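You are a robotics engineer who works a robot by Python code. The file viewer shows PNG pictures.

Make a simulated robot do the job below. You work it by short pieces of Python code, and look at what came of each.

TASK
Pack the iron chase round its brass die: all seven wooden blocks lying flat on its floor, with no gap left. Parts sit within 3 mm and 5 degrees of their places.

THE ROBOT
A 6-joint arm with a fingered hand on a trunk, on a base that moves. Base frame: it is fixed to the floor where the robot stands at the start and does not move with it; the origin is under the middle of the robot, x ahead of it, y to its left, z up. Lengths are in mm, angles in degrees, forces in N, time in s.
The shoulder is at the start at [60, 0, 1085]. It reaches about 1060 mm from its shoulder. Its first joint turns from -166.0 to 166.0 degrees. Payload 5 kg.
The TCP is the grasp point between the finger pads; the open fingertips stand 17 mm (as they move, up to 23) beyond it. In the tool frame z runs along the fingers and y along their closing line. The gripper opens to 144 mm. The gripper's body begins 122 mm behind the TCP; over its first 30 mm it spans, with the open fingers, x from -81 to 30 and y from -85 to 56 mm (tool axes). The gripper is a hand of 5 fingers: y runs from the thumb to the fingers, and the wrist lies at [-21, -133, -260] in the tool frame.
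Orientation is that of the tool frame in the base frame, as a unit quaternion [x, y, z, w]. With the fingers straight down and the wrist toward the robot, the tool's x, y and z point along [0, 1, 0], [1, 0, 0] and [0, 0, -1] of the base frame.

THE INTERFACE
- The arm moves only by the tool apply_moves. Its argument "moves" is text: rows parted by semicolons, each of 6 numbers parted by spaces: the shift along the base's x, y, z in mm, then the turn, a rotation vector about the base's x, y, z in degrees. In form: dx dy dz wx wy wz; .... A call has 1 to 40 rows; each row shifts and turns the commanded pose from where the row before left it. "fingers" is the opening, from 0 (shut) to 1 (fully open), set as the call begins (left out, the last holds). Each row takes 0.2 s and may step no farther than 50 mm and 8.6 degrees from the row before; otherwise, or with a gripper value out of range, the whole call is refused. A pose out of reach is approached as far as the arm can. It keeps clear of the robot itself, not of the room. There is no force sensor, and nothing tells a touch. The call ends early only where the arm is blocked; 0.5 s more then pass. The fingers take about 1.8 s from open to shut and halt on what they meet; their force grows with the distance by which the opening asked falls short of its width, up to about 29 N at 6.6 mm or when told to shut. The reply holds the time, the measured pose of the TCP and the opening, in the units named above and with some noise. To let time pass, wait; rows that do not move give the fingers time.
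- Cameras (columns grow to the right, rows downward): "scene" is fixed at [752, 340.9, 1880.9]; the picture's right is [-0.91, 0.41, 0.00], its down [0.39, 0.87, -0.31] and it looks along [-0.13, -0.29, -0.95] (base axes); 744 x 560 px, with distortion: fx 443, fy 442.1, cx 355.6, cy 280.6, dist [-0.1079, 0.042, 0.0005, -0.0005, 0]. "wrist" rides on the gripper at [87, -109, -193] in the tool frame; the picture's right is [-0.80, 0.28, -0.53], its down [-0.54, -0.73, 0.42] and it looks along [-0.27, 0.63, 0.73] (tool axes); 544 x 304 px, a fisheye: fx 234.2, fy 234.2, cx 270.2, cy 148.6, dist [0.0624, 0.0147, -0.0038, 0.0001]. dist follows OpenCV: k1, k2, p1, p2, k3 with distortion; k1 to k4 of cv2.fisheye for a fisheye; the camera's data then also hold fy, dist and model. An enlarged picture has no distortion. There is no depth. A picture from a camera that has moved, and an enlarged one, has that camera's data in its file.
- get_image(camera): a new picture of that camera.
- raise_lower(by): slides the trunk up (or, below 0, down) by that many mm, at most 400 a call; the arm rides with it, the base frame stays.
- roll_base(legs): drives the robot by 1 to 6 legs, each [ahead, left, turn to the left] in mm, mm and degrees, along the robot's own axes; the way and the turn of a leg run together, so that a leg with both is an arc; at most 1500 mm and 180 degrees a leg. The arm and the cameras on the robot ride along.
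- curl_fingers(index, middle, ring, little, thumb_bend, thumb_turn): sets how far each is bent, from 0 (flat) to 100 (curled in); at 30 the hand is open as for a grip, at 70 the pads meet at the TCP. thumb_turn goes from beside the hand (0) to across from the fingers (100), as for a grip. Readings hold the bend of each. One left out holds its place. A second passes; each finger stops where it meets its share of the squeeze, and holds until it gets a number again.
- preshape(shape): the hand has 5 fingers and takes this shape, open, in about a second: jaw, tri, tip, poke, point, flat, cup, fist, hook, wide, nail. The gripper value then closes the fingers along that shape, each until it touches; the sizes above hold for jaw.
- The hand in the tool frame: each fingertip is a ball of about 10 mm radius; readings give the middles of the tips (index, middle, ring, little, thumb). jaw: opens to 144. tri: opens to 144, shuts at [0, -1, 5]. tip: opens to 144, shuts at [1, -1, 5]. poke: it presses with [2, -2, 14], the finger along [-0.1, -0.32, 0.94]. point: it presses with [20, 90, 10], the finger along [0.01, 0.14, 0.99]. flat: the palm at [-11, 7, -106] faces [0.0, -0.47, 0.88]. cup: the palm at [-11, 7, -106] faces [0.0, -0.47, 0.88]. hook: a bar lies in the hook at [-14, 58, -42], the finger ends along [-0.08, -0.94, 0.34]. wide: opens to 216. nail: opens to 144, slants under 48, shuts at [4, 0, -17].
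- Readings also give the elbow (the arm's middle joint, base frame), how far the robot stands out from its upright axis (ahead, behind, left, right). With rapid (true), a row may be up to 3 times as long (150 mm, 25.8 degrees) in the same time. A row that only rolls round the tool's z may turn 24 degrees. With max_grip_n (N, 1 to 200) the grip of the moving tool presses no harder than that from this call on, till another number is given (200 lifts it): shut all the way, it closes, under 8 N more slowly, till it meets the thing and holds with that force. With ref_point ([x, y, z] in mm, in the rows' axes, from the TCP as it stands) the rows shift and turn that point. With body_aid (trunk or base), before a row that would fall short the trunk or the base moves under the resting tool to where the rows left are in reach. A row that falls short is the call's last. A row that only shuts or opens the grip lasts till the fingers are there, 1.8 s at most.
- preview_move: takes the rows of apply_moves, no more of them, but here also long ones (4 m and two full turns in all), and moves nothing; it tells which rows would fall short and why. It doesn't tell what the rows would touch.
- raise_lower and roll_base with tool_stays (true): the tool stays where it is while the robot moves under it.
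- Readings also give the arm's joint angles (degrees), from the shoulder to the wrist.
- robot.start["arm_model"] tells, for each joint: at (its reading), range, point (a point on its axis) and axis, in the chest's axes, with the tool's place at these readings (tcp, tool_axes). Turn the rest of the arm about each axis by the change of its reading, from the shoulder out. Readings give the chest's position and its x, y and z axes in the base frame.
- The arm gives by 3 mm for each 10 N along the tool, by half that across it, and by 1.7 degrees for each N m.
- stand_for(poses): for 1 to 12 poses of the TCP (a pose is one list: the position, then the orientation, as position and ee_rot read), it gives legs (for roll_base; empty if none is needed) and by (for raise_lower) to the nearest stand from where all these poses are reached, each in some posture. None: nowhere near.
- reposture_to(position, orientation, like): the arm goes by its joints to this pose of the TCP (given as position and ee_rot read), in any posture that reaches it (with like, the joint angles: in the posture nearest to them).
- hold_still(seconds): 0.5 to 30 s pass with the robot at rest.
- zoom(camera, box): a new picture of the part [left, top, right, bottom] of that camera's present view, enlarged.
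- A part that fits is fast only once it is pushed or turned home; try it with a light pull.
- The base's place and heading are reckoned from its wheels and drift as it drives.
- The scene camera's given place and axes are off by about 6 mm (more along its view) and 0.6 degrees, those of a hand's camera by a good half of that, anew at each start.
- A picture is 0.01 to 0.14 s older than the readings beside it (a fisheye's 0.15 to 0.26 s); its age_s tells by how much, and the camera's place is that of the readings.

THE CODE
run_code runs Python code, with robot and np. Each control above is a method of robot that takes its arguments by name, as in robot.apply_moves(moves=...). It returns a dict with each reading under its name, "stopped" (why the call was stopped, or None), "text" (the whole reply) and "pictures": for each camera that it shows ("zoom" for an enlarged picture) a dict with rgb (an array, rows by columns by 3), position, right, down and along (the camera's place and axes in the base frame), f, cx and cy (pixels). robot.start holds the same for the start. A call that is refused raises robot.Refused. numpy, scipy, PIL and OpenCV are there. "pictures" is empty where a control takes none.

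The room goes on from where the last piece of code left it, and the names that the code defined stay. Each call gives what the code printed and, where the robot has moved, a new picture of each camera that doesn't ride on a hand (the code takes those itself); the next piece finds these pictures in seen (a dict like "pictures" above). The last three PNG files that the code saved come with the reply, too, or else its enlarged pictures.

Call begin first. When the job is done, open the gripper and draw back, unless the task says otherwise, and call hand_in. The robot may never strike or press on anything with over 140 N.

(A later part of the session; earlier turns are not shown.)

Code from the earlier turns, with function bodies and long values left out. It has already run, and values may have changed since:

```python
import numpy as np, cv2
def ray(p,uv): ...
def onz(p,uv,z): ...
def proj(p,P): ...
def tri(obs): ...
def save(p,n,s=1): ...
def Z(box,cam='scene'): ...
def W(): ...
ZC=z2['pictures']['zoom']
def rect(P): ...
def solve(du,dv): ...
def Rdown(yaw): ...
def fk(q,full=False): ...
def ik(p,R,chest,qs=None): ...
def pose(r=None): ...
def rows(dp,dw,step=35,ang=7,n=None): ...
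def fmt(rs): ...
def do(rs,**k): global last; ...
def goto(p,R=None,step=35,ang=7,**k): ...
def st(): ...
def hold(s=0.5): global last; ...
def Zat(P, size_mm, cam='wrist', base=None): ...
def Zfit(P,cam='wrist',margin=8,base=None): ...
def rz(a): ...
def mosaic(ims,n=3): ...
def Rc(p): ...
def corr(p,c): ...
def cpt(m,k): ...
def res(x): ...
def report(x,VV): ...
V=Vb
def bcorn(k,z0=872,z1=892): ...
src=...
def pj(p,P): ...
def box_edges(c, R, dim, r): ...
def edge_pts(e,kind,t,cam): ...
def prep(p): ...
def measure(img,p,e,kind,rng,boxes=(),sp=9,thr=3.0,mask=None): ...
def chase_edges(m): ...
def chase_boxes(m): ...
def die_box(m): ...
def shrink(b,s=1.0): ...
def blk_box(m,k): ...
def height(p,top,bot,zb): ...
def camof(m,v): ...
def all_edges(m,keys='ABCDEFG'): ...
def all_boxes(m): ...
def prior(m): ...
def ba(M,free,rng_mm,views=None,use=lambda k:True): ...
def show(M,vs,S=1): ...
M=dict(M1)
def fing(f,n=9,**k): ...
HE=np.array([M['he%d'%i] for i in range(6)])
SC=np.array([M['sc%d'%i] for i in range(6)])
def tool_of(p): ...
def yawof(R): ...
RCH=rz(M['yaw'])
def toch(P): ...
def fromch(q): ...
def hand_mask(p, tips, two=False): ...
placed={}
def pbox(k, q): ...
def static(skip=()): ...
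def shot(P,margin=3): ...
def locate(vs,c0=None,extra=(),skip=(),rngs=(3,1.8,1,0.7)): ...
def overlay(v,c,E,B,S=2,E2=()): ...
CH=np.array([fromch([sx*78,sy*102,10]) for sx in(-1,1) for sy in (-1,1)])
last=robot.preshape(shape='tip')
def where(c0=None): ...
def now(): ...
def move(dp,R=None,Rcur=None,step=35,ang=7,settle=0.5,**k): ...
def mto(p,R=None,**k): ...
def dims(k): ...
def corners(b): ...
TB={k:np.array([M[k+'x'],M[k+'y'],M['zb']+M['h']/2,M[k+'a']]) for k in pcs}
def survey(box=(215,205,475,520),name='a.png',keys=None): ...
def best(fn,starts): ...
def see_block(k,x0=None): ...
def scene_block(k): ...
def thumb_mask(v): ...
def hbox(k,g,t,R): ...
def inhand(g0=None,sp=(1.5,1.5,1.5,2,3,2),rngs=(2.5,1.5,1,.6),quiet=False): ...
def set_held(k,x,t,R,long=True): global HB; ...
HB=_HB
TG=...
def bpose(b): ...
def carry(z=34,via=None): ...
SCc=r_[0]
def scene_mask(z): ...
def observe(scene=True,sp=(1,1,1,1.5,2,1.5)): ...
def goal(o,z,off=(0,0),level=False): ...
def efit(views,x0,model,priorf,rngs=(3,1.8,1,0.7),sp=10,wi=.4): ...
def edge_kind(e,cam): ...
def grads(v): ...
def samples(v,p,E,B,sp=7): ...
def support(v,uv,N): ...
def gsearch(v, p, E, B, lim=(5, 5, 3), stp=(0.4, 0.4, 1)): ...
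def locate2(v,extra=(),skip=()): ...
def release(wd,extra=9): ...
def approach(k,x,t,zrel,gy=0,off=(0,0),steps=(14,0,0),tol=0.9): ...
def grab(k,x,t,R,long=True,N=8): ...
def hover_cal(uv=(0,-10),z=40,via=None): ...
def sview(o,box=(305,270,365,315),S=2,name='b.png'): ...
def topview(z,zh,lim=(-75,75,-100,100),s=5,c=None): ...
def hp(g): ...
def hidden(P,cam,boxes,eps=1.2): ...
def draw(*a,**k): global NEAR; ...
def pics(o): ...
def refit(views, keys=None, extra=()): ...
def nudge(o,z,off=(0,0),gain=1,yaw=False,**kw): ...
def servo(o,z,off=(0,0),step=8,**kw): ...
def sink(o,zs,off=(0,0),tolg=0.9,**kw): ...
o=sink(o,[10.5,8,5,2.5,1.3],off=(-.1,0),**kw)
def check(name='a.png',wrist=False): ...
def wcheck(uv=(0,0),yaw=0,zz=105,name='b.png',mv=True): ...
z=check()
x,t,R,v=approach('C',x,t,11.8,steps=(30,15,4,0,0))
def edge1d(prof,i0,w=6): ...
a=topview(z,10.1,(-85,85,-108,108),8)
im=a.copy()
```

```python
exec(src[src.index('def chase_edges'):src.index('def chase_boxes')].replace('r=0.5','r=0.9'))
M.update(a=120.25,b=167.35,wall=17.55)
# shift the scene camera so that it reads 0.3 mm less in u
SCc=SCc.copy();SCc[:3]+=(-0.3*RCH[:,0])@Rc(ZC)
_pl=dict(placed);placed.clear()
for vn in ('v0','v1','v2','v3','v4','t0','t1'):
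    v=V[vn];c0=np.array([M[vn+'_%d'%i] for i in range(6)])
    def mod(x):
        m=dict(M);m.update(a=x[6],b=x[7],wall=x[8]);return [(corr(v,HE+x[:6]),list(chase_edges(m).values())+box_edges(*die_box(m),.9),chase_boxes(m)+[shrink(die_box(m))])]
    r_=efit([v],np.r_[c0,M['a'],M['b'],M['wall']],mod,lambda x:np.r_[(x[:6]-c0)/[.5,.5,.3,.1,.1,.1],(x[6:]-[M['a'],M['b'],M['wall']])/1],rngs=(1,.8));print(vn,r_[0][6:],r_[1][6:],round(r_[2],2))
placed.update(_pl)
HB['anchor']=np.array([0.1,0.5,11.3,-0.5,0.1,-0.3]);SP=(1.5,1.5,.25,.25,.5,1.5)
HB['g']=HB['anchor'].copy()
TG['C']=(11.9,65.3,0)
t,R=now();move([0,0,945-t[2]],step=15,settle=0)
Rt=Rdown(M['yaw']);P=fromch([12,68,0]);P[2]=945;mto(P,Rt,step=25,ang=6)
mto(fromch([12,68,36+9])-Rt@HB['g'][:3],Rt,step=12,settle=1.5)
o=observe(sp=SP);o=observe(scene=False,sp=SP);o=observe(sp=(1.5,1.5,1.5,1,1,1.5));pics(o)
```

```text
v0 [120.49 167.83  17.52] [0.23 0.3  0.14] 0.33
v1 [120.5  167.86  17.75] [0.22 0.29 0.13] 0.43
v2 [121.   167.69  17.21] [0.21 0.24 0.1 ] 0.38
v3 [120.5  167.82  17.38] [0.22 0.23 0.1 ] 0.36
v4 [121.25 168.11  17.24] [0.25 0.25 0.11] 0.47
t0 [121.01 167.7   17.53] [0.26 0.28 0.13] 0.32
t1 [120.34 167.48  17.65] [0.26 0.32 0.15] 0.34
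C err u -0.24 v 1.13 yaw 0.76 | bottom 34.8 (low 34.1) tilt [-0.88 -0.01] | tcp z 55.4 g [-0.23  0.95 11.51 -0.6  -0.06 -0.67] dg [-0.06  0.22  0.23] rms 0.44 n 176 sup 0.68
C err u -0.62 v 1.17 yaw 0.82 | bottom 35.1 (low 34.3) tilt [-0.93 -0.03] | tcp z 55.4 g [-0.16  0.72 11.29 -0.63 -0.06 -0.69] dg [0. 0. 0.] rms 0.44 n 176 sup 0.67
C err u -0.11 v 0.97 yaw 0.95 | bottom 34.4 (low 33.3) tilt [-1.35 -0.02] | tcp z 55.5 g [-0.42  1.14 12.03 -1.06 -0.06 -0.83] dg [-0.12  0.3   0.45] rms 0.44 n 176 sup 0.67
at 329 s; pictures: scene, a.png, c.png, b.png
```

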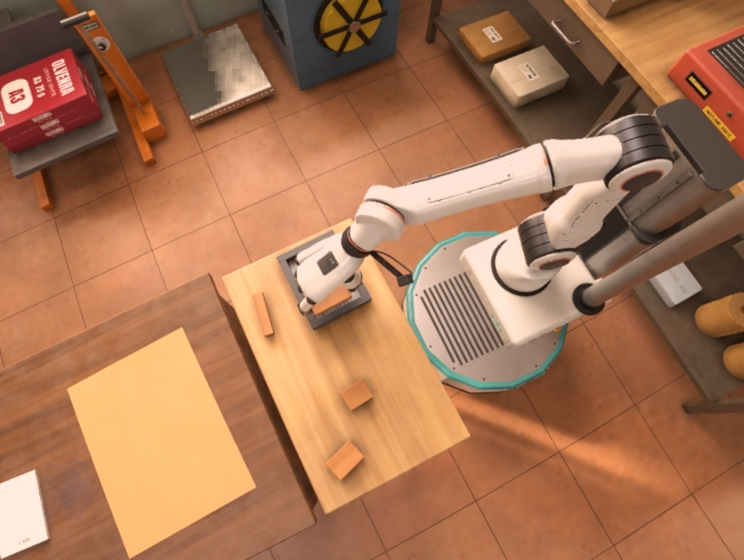

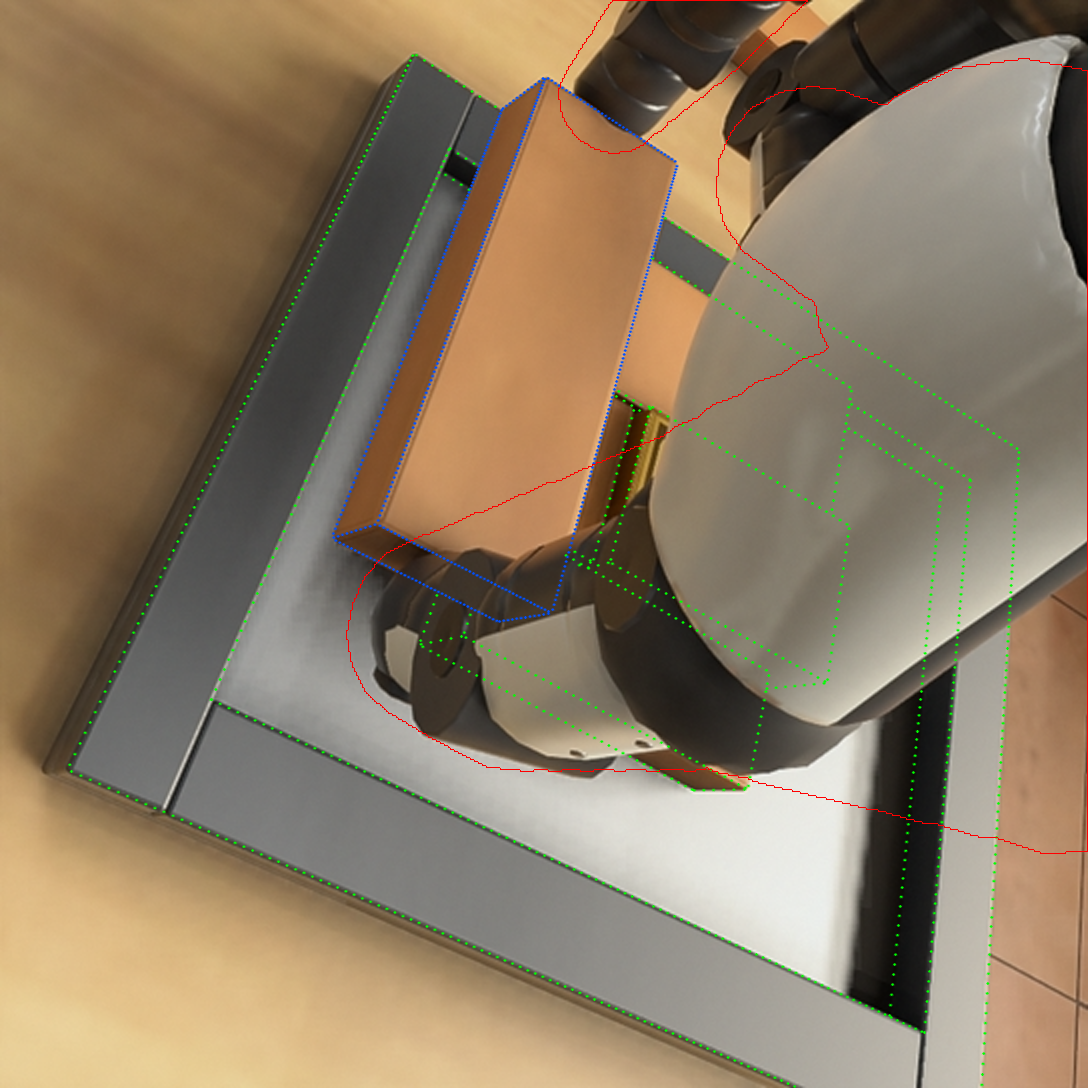

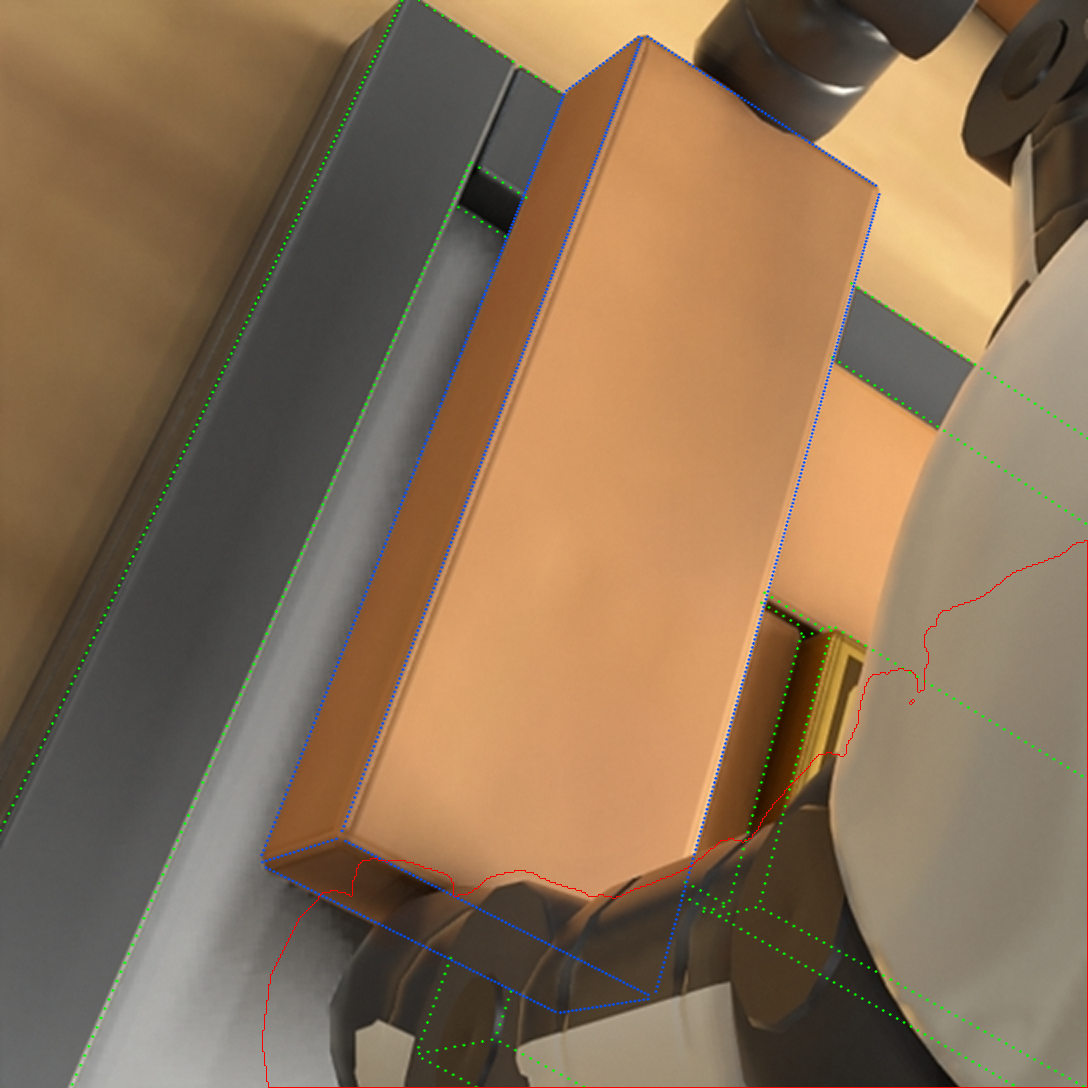

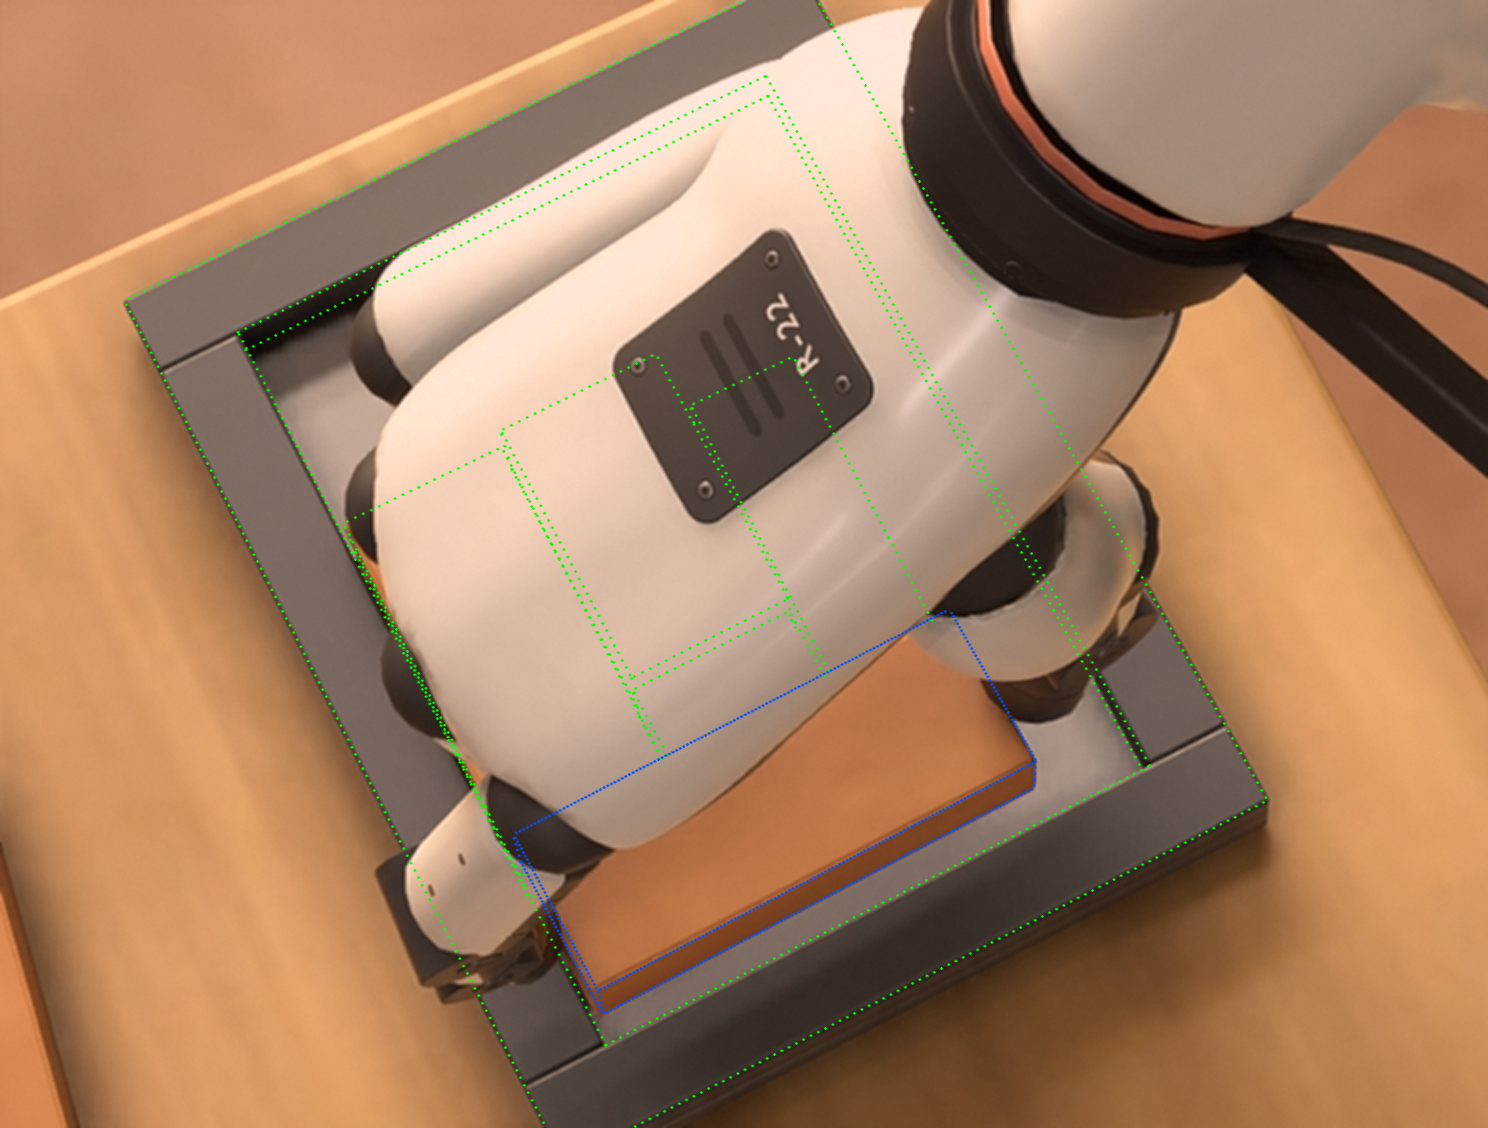

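```python
M.update(a=120.5,b=167.7,wall=17.45)
HB['anchor']=np.array([-0.3,1.0,11.7,-0.8,0.0,-0.7]);kw=dict(scene=True,sp=SP)
o=servo(o,23,off=(0,3),**kw)
o=nudge(o,14,off=(0,3),**kw)
o=nudge(o,13.3,off=(0,0.8),yaw=abs(o['e'][2])>.3,**kw)
o=nudge(o,13.3,off=(0,-0.3),yaw=abs(o['e'][2])>.3,**kw)
pics(o)
```

```text
C err u -0.51 v 5.66 yaw -0.85 | bottom 23.9 (low 23.1) tilt [-0.73 -0.64] | tcp z 44.8 g [ 0.51  1.02 11.8  -1.01  0.32  0.1 ] dg [-0.11  0.23  0.26] rms 0.43 n 144 sup 0.70
C err u 0.10 v 3.05 yaw -0.21 | bottom 13.5 (low 12.9) tilt [-0.51 -0.48] | tcp z 34.1 g [-0.12  1.07 11.61 -0.88  0.07 -0.52] dg [0.04 0.03 0.03] rms 0.44 n 139 sup 0.72
C err u -0.40 v 0.89 yaw -0.51 | bottom 12.3 (low 11.7) tilt [-0.57 -0.48] | tcp z 33.0 g [ 0.06  1.05 11.67 -0.88  0.22 -0.32] dg [-0.04  0.06  0.1 ] rms 0.37 n 132 sup 0.70
C err u -0.86 v -0.49 yaw -0.02 | bottom 12.9 (low 12.1) tilt [-0.62 -0.85] | tcp z 33.7 g [ 0.27  1.13 11.72 -0.88  0.58 -0.2 ] dg [-0.07  0.1   0.12] rms 0.37 n 139 sup 0.69
at 338 s; pictures: scene, a.png, c.png, b.png
```

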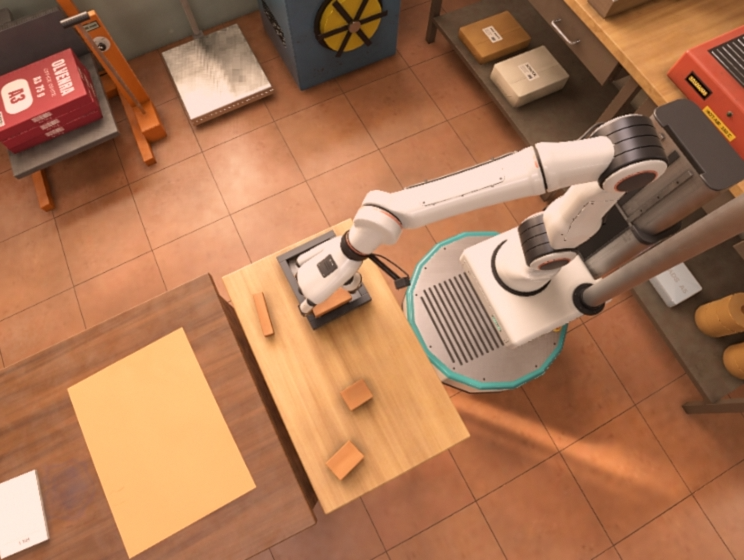

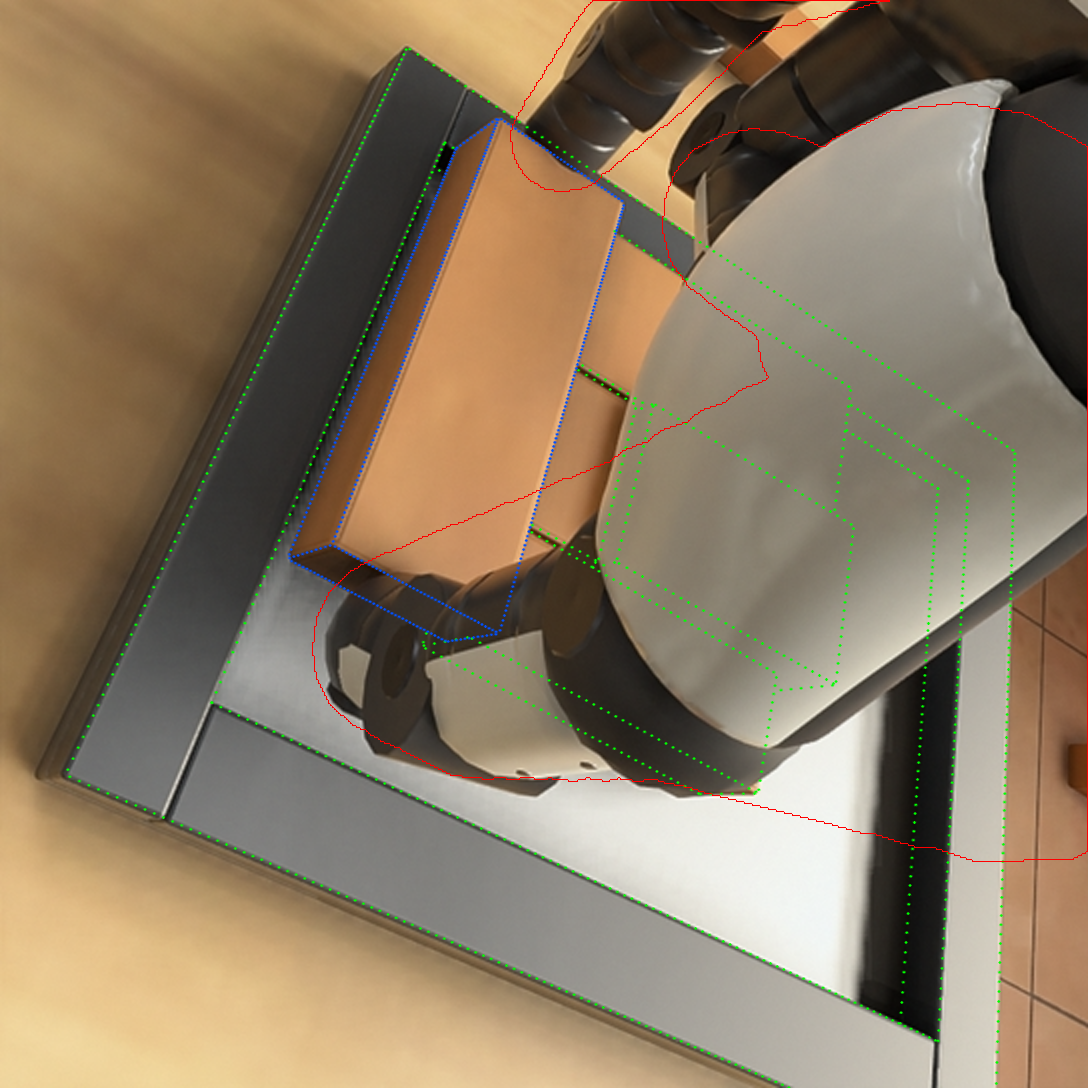

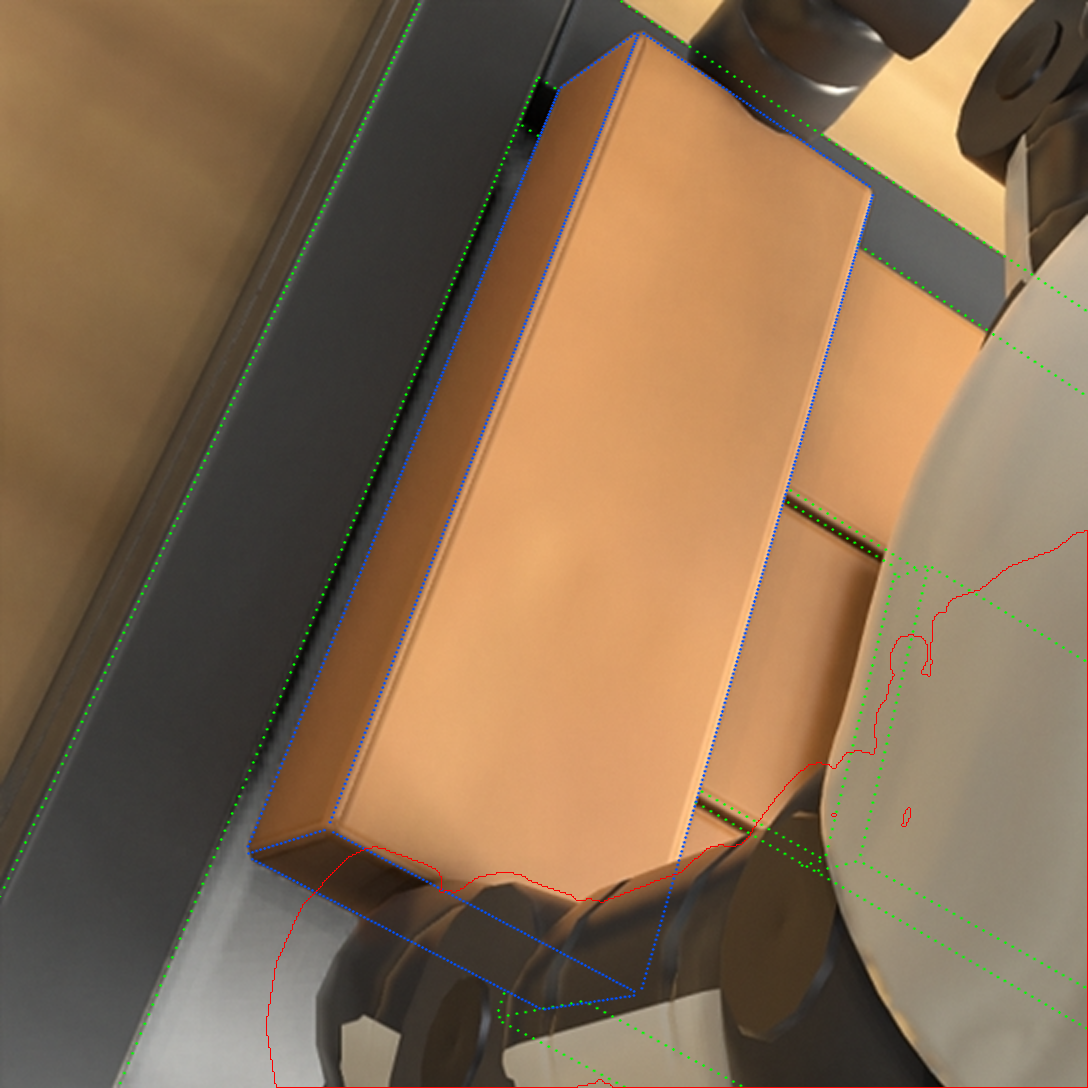

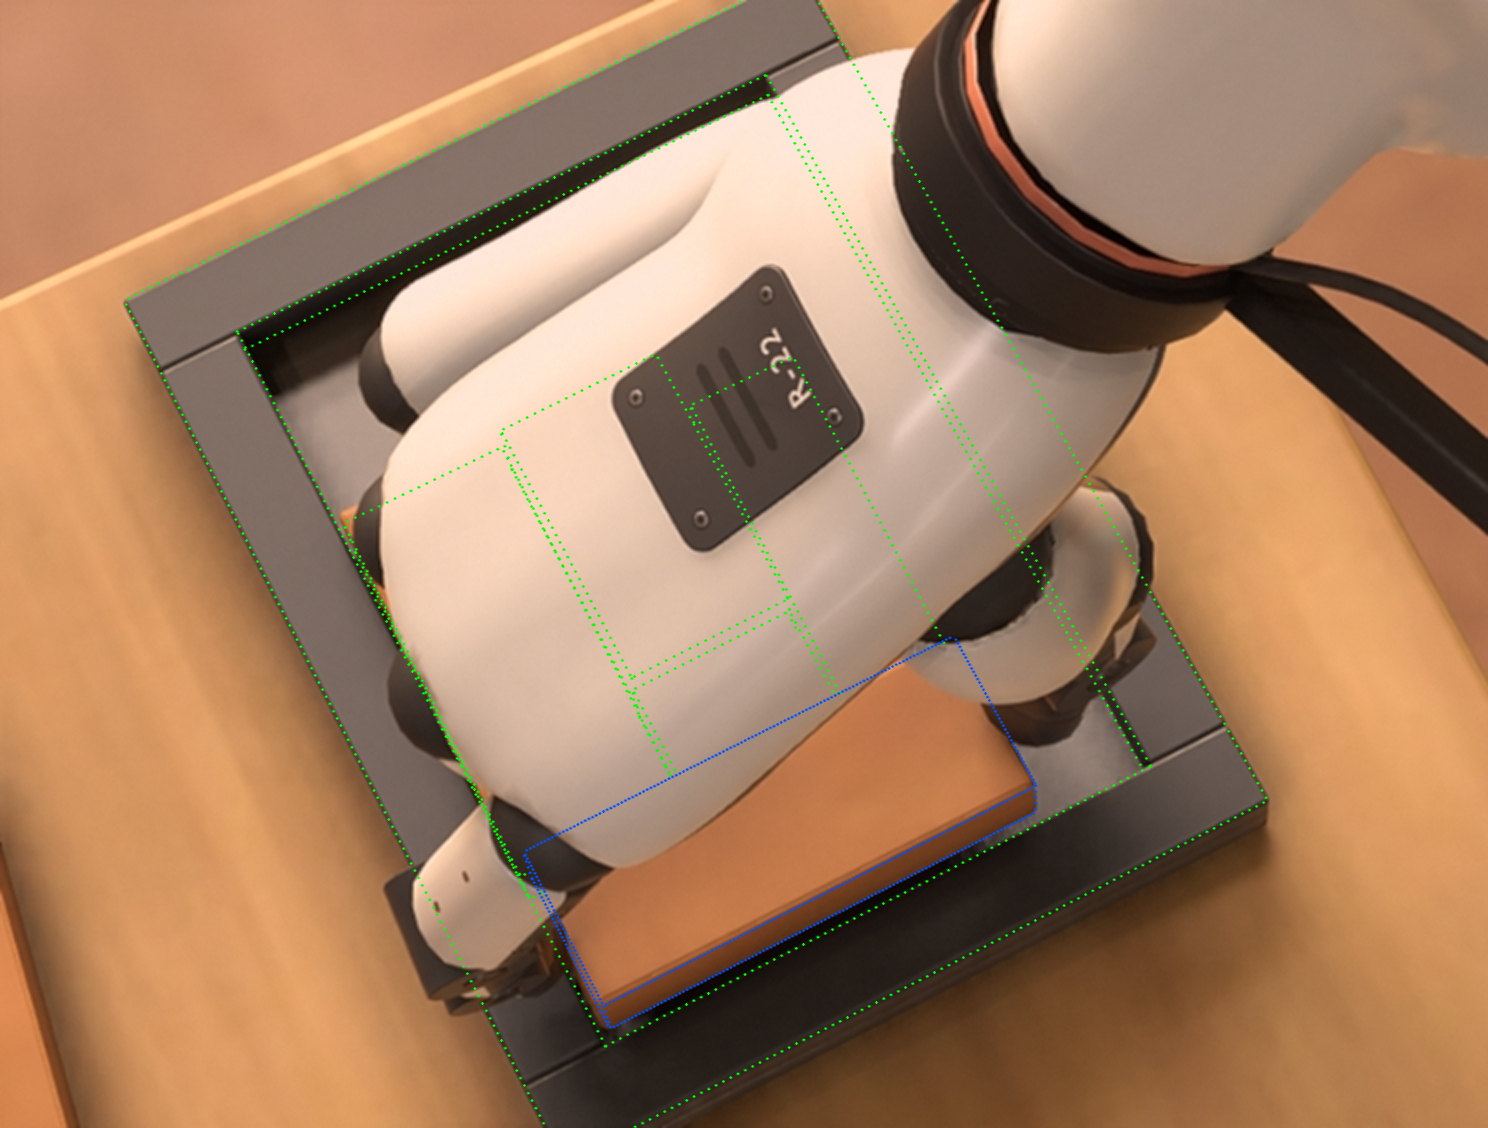

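```python
placed['F'][1]=6.1
o=sink(o,[10.5,8.3,7.0],off=(0,0.1),**kw);print(last['fingertips']);pics(o)
```

```text
C err u 0.34 v 0.08 yaw 0.15 | bottom 10.9 (low 10.2) tilt [-0.71 -0.31] | tcp z 31.7 g [ 0.02  1.08 11.73 -0.92  0.15 -0.44] dg [-0.43  0.24  0.34] rms 0.45 n 141 sup 0.71
C err u -0.57 v -0.10 yaw 0.11 | bottom 8.4 (low 7.8) tilt [-0.54 -0.41] | tcp z 29.2 g [ 0.04  1.05 11.7  -0.87  0.15 -0.39] dg [-0.09  0.07  0.11] rms 0.32 n 136 sup 0.70
C err u 0.06 v 0.62 yaw 0.13 | bottom 7.5 (low 6.9) tilt [-0.69 -0.1 ] | tcp z 28.2 g [ 0.03  0.73 11.59 -0.89 -0.01 -0.4 ] dg [ 0.32 -0.14 -0.18] rms 0.36 n 137 sup 0.72
[[0.2, 55.2, 5.2], [-12.0, -3.6, -83.5], [-35.0, -5.3, -93.2], [-53.2, -7.0, -100.1], [0.2, -54.7, 4.0]]
at 344 s; pictures: scene, a.png, c.png, b.png
```

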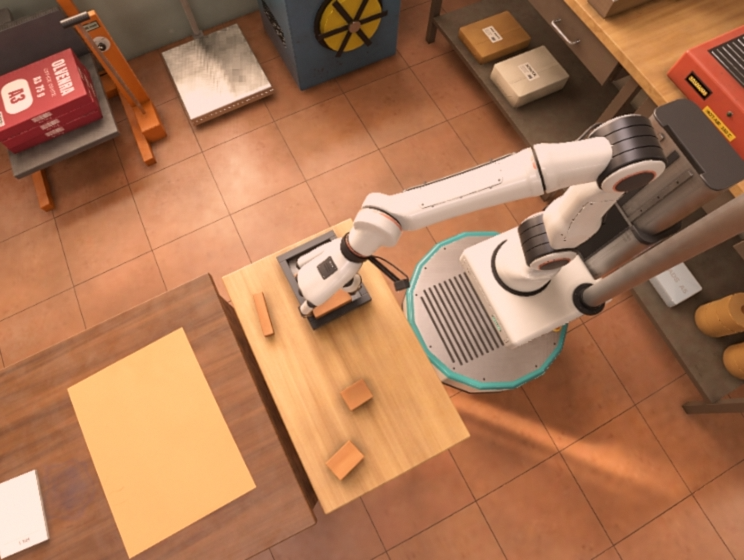

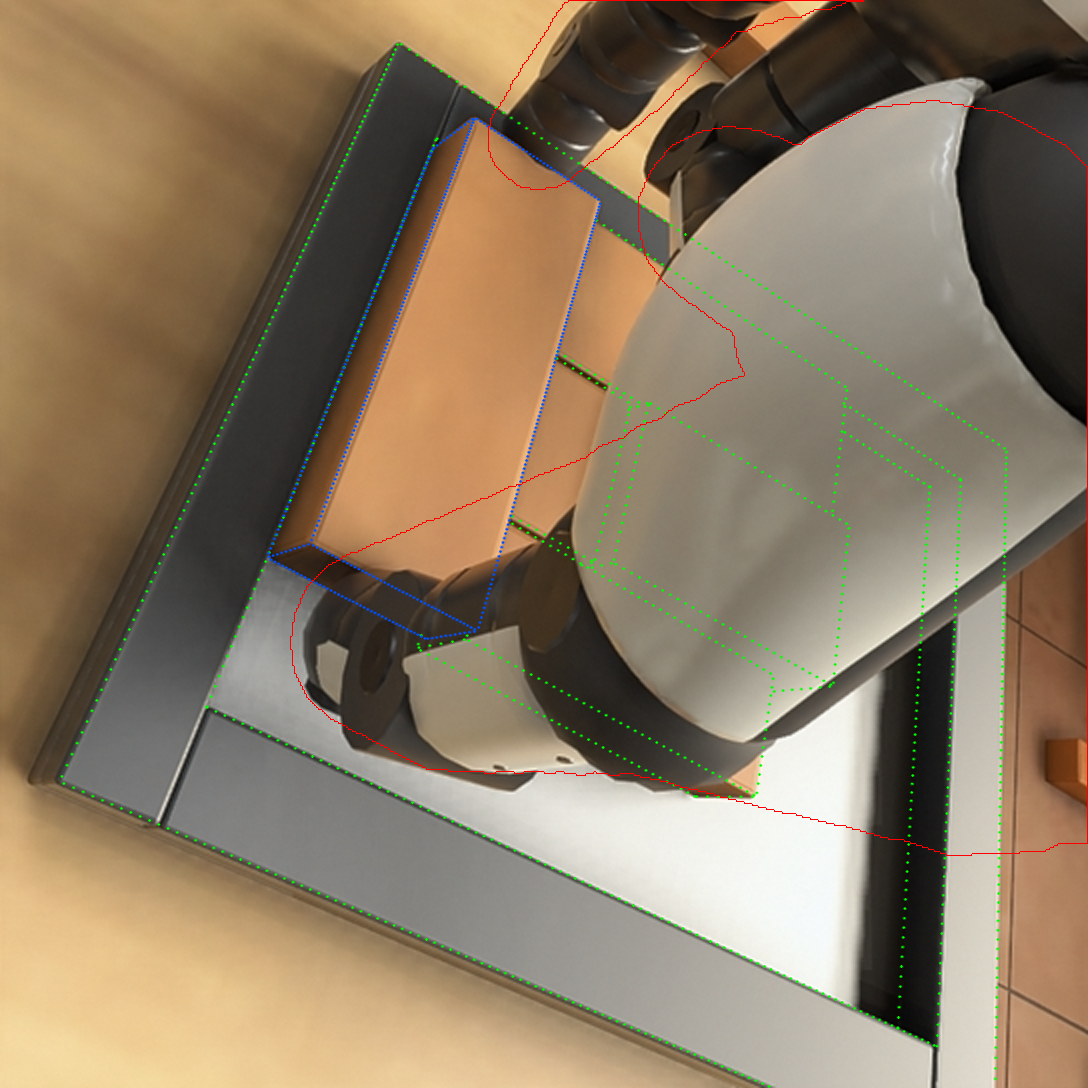

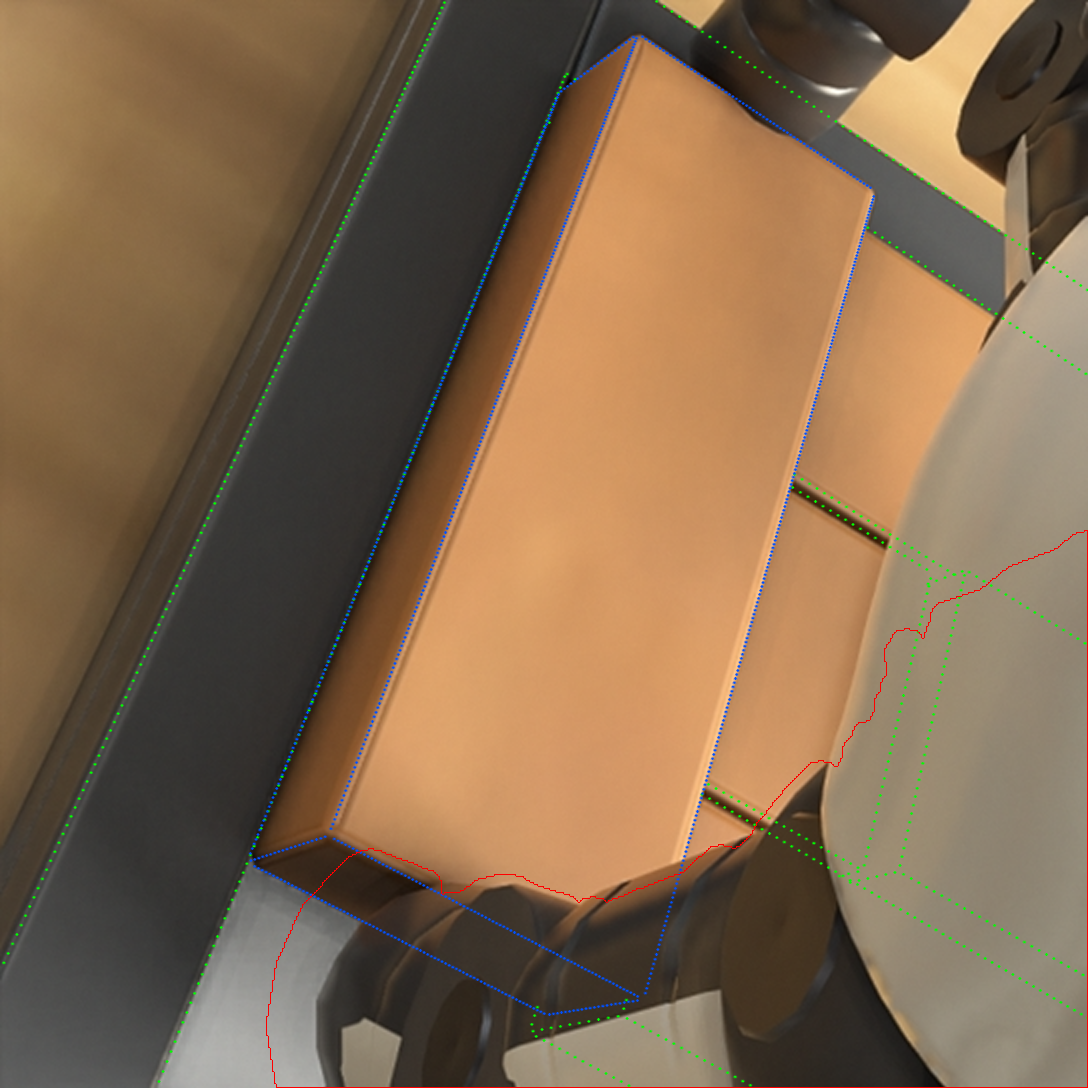

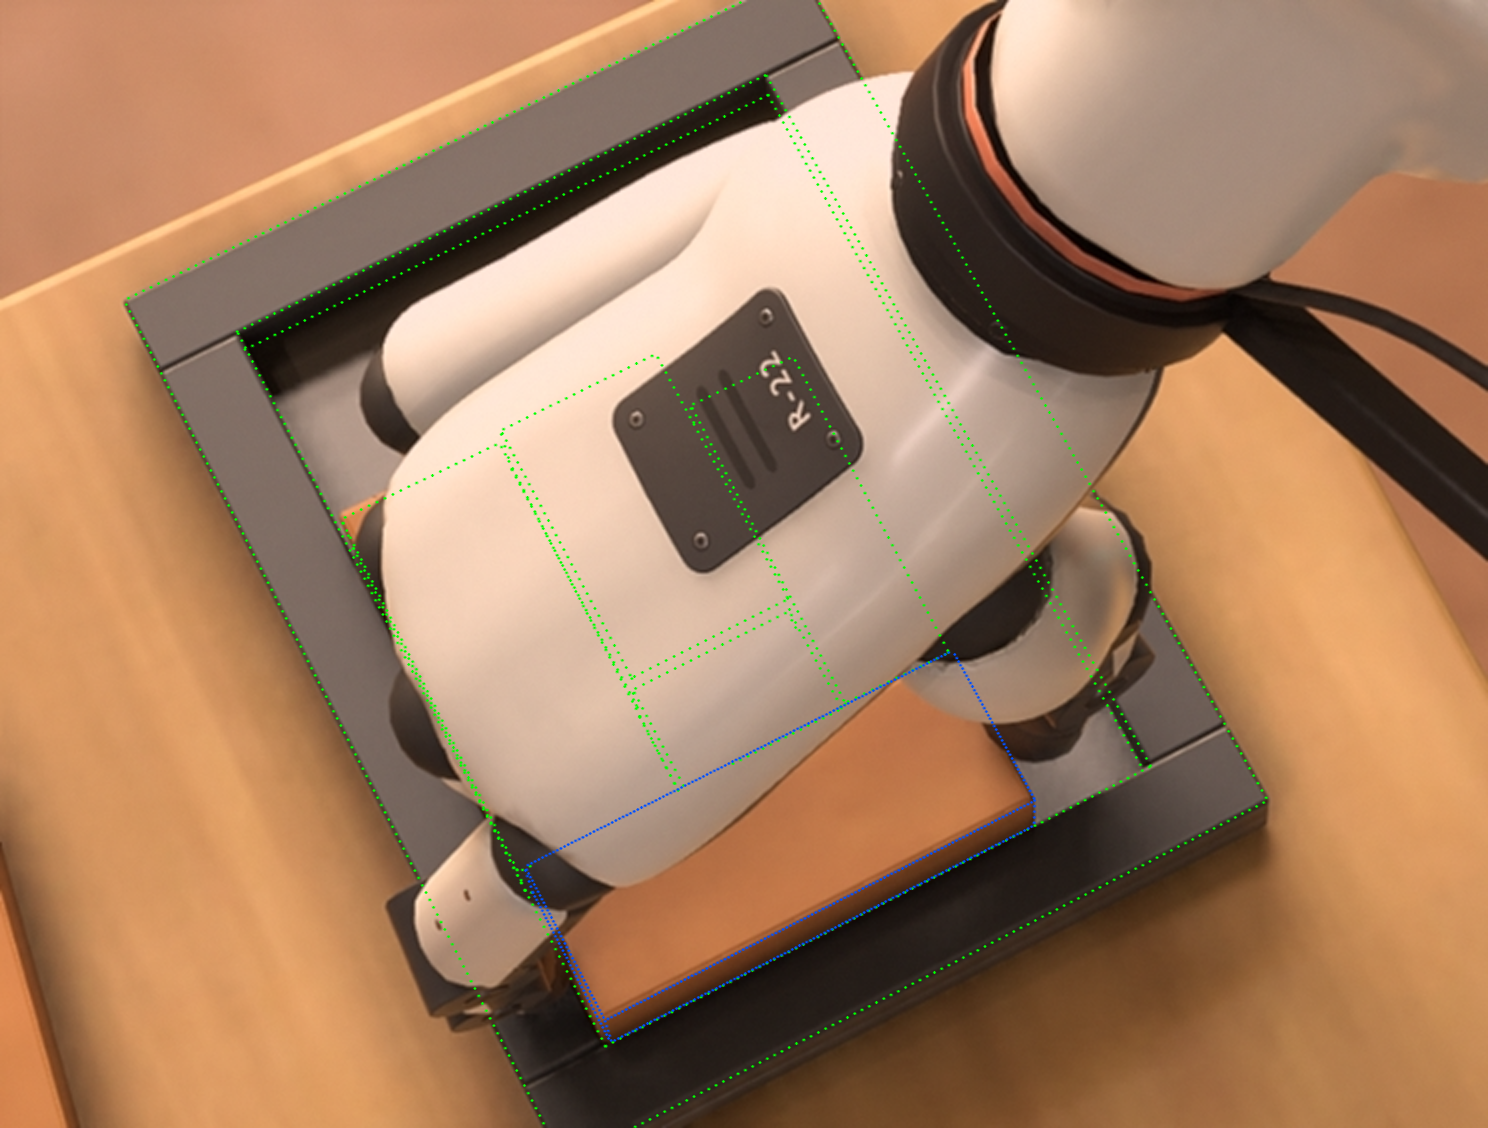

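```python
o=nudge(o,6.6,off=(0.4,0.3),**kw)
release(94,extra=7)
move([0,0,60],step=8)
placed['C']=np.array(TG['C'])+o['e']
fing((106+20)/144,5)
vw,pw=wcheck(uv=(0,10))
z=check()
```

```text
C err u 0.05 v 0.05 yaw 0.21 | bottom 6.1 (low 5.4) tilt [-0.72 -0.42] | tcp z 26.8 g [ 0.07  0.7  11.71 -0.9   0.22 -0.46] dg [ 0.12 -0.02 -0.02] rms 0.36 n 135 sup 0.71
released 99.1 [0.4, 60.8, 5.0] [-0.3, -62.0, 4.3]
E [ 6.4 35.5  0. ] vs target [ 0.4 -0.3  0. ] sd [2. 2. 2.] rms 0.00 n 3
B [-24.22  11.26  89.06] vs target [-0.62 -0.74 -0.94] sd [0.11 0.19 0.32] rms 0.11 n 31
F [41.68  4.9  89.32] vs target [-0.12 -1.1  -0.68] sd [0.17 0.18 0.39] rms 0.15 n 19
C [11.75 66.03 -0.05] vs target [-0.15  0.73 -0.05] sd [0.11 0.11 0.22] rms 0.71 n 48
E [ 6.4 35.5  0. ] vs target [ 0.4 -0.3  0. ] sd [2. 2. 2.] rms 0.00 n 3
B [-24.24  10.96  89.15] vs target [-0.64 -1.04 -0.85] sd [0.11 0.12 0.31] rms 0.26 n 29
F [42.25  4.89 89.69] vs target [ 0.45 -1.11 -0.31] sd [0.12 0.11 0.28] rms 0.49 n 38
C [12.51 65.74 -0.08] vs target [ 0.61  0.44 -0.08] sd [0.1  0.28 0.43] rms 0.65 n 42
at 354 s; pictures: scene, b.png, a.png
```

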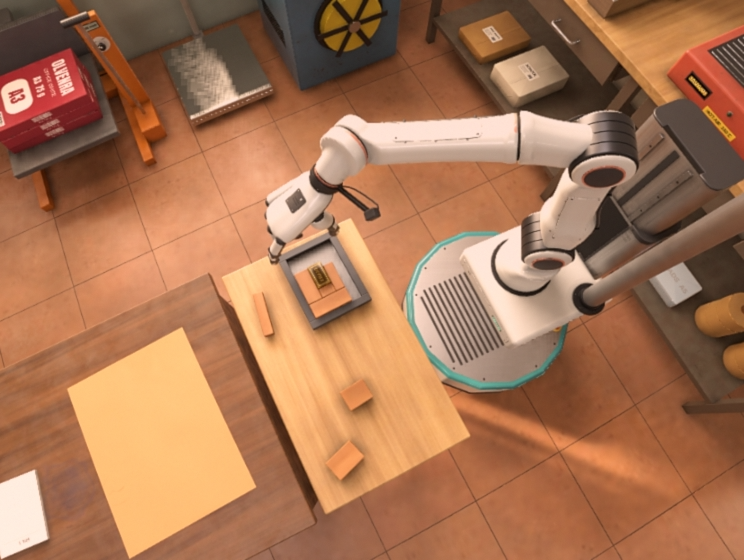

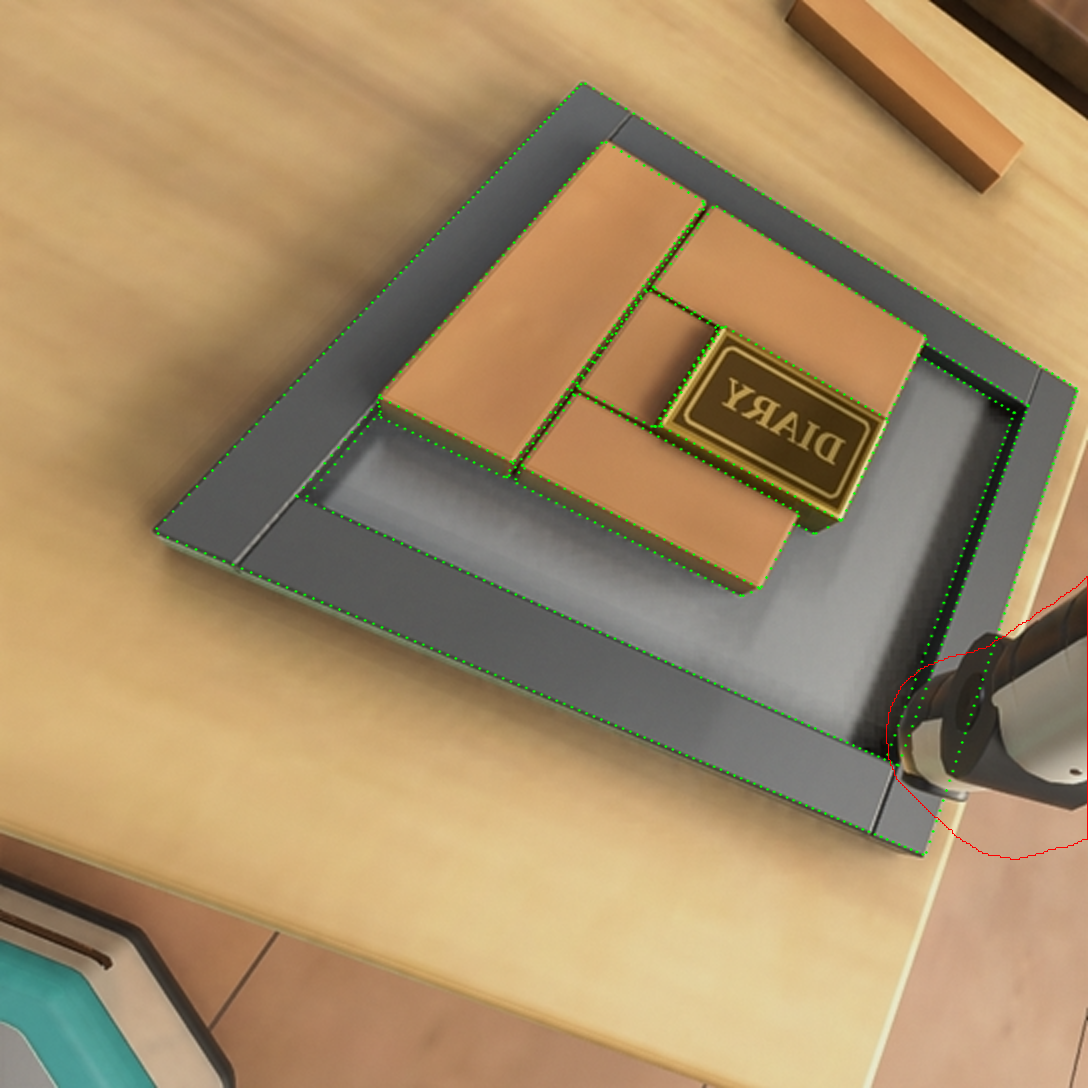

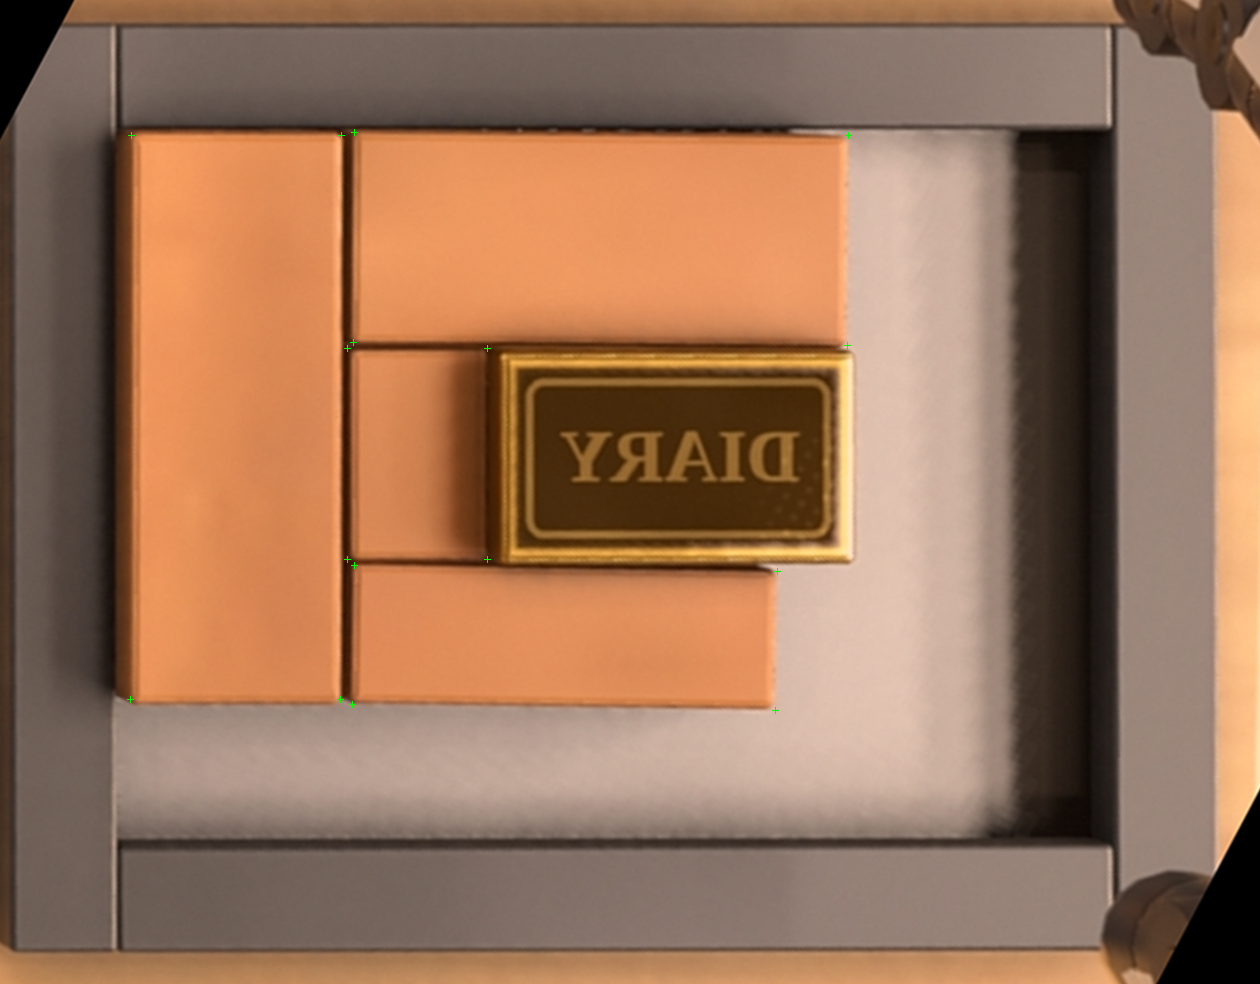

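```python
placed['C']=np.array([12.1,65.85,0]);placed['F']=np.array([42.0,4.9,89.5]);placed['B']=np.array([-24.23,11.1,89.1]);placed['E']=np.array([6.1,35.3,0])
c_,_,_,_=locate2(vw)
ims=[]
for P in ([fromch([u,v_,z_]) for u in(25,66) for v_ in(35,90) for z_ in(10,20)],[fromch([u,v_,z_]) for u in(-50,-10) for v_ in(35,90) for z_ in(0,20)]):
    v=shot(np.array(P),margin=2);v.pop('mask');ims.append(overlay(v,c_,*static(),S=1));ims.append(v['rgb'])
save(mosaic(ims,2),'a.png',1.3)
```

```text
at 354 s; pictures: a.png
```

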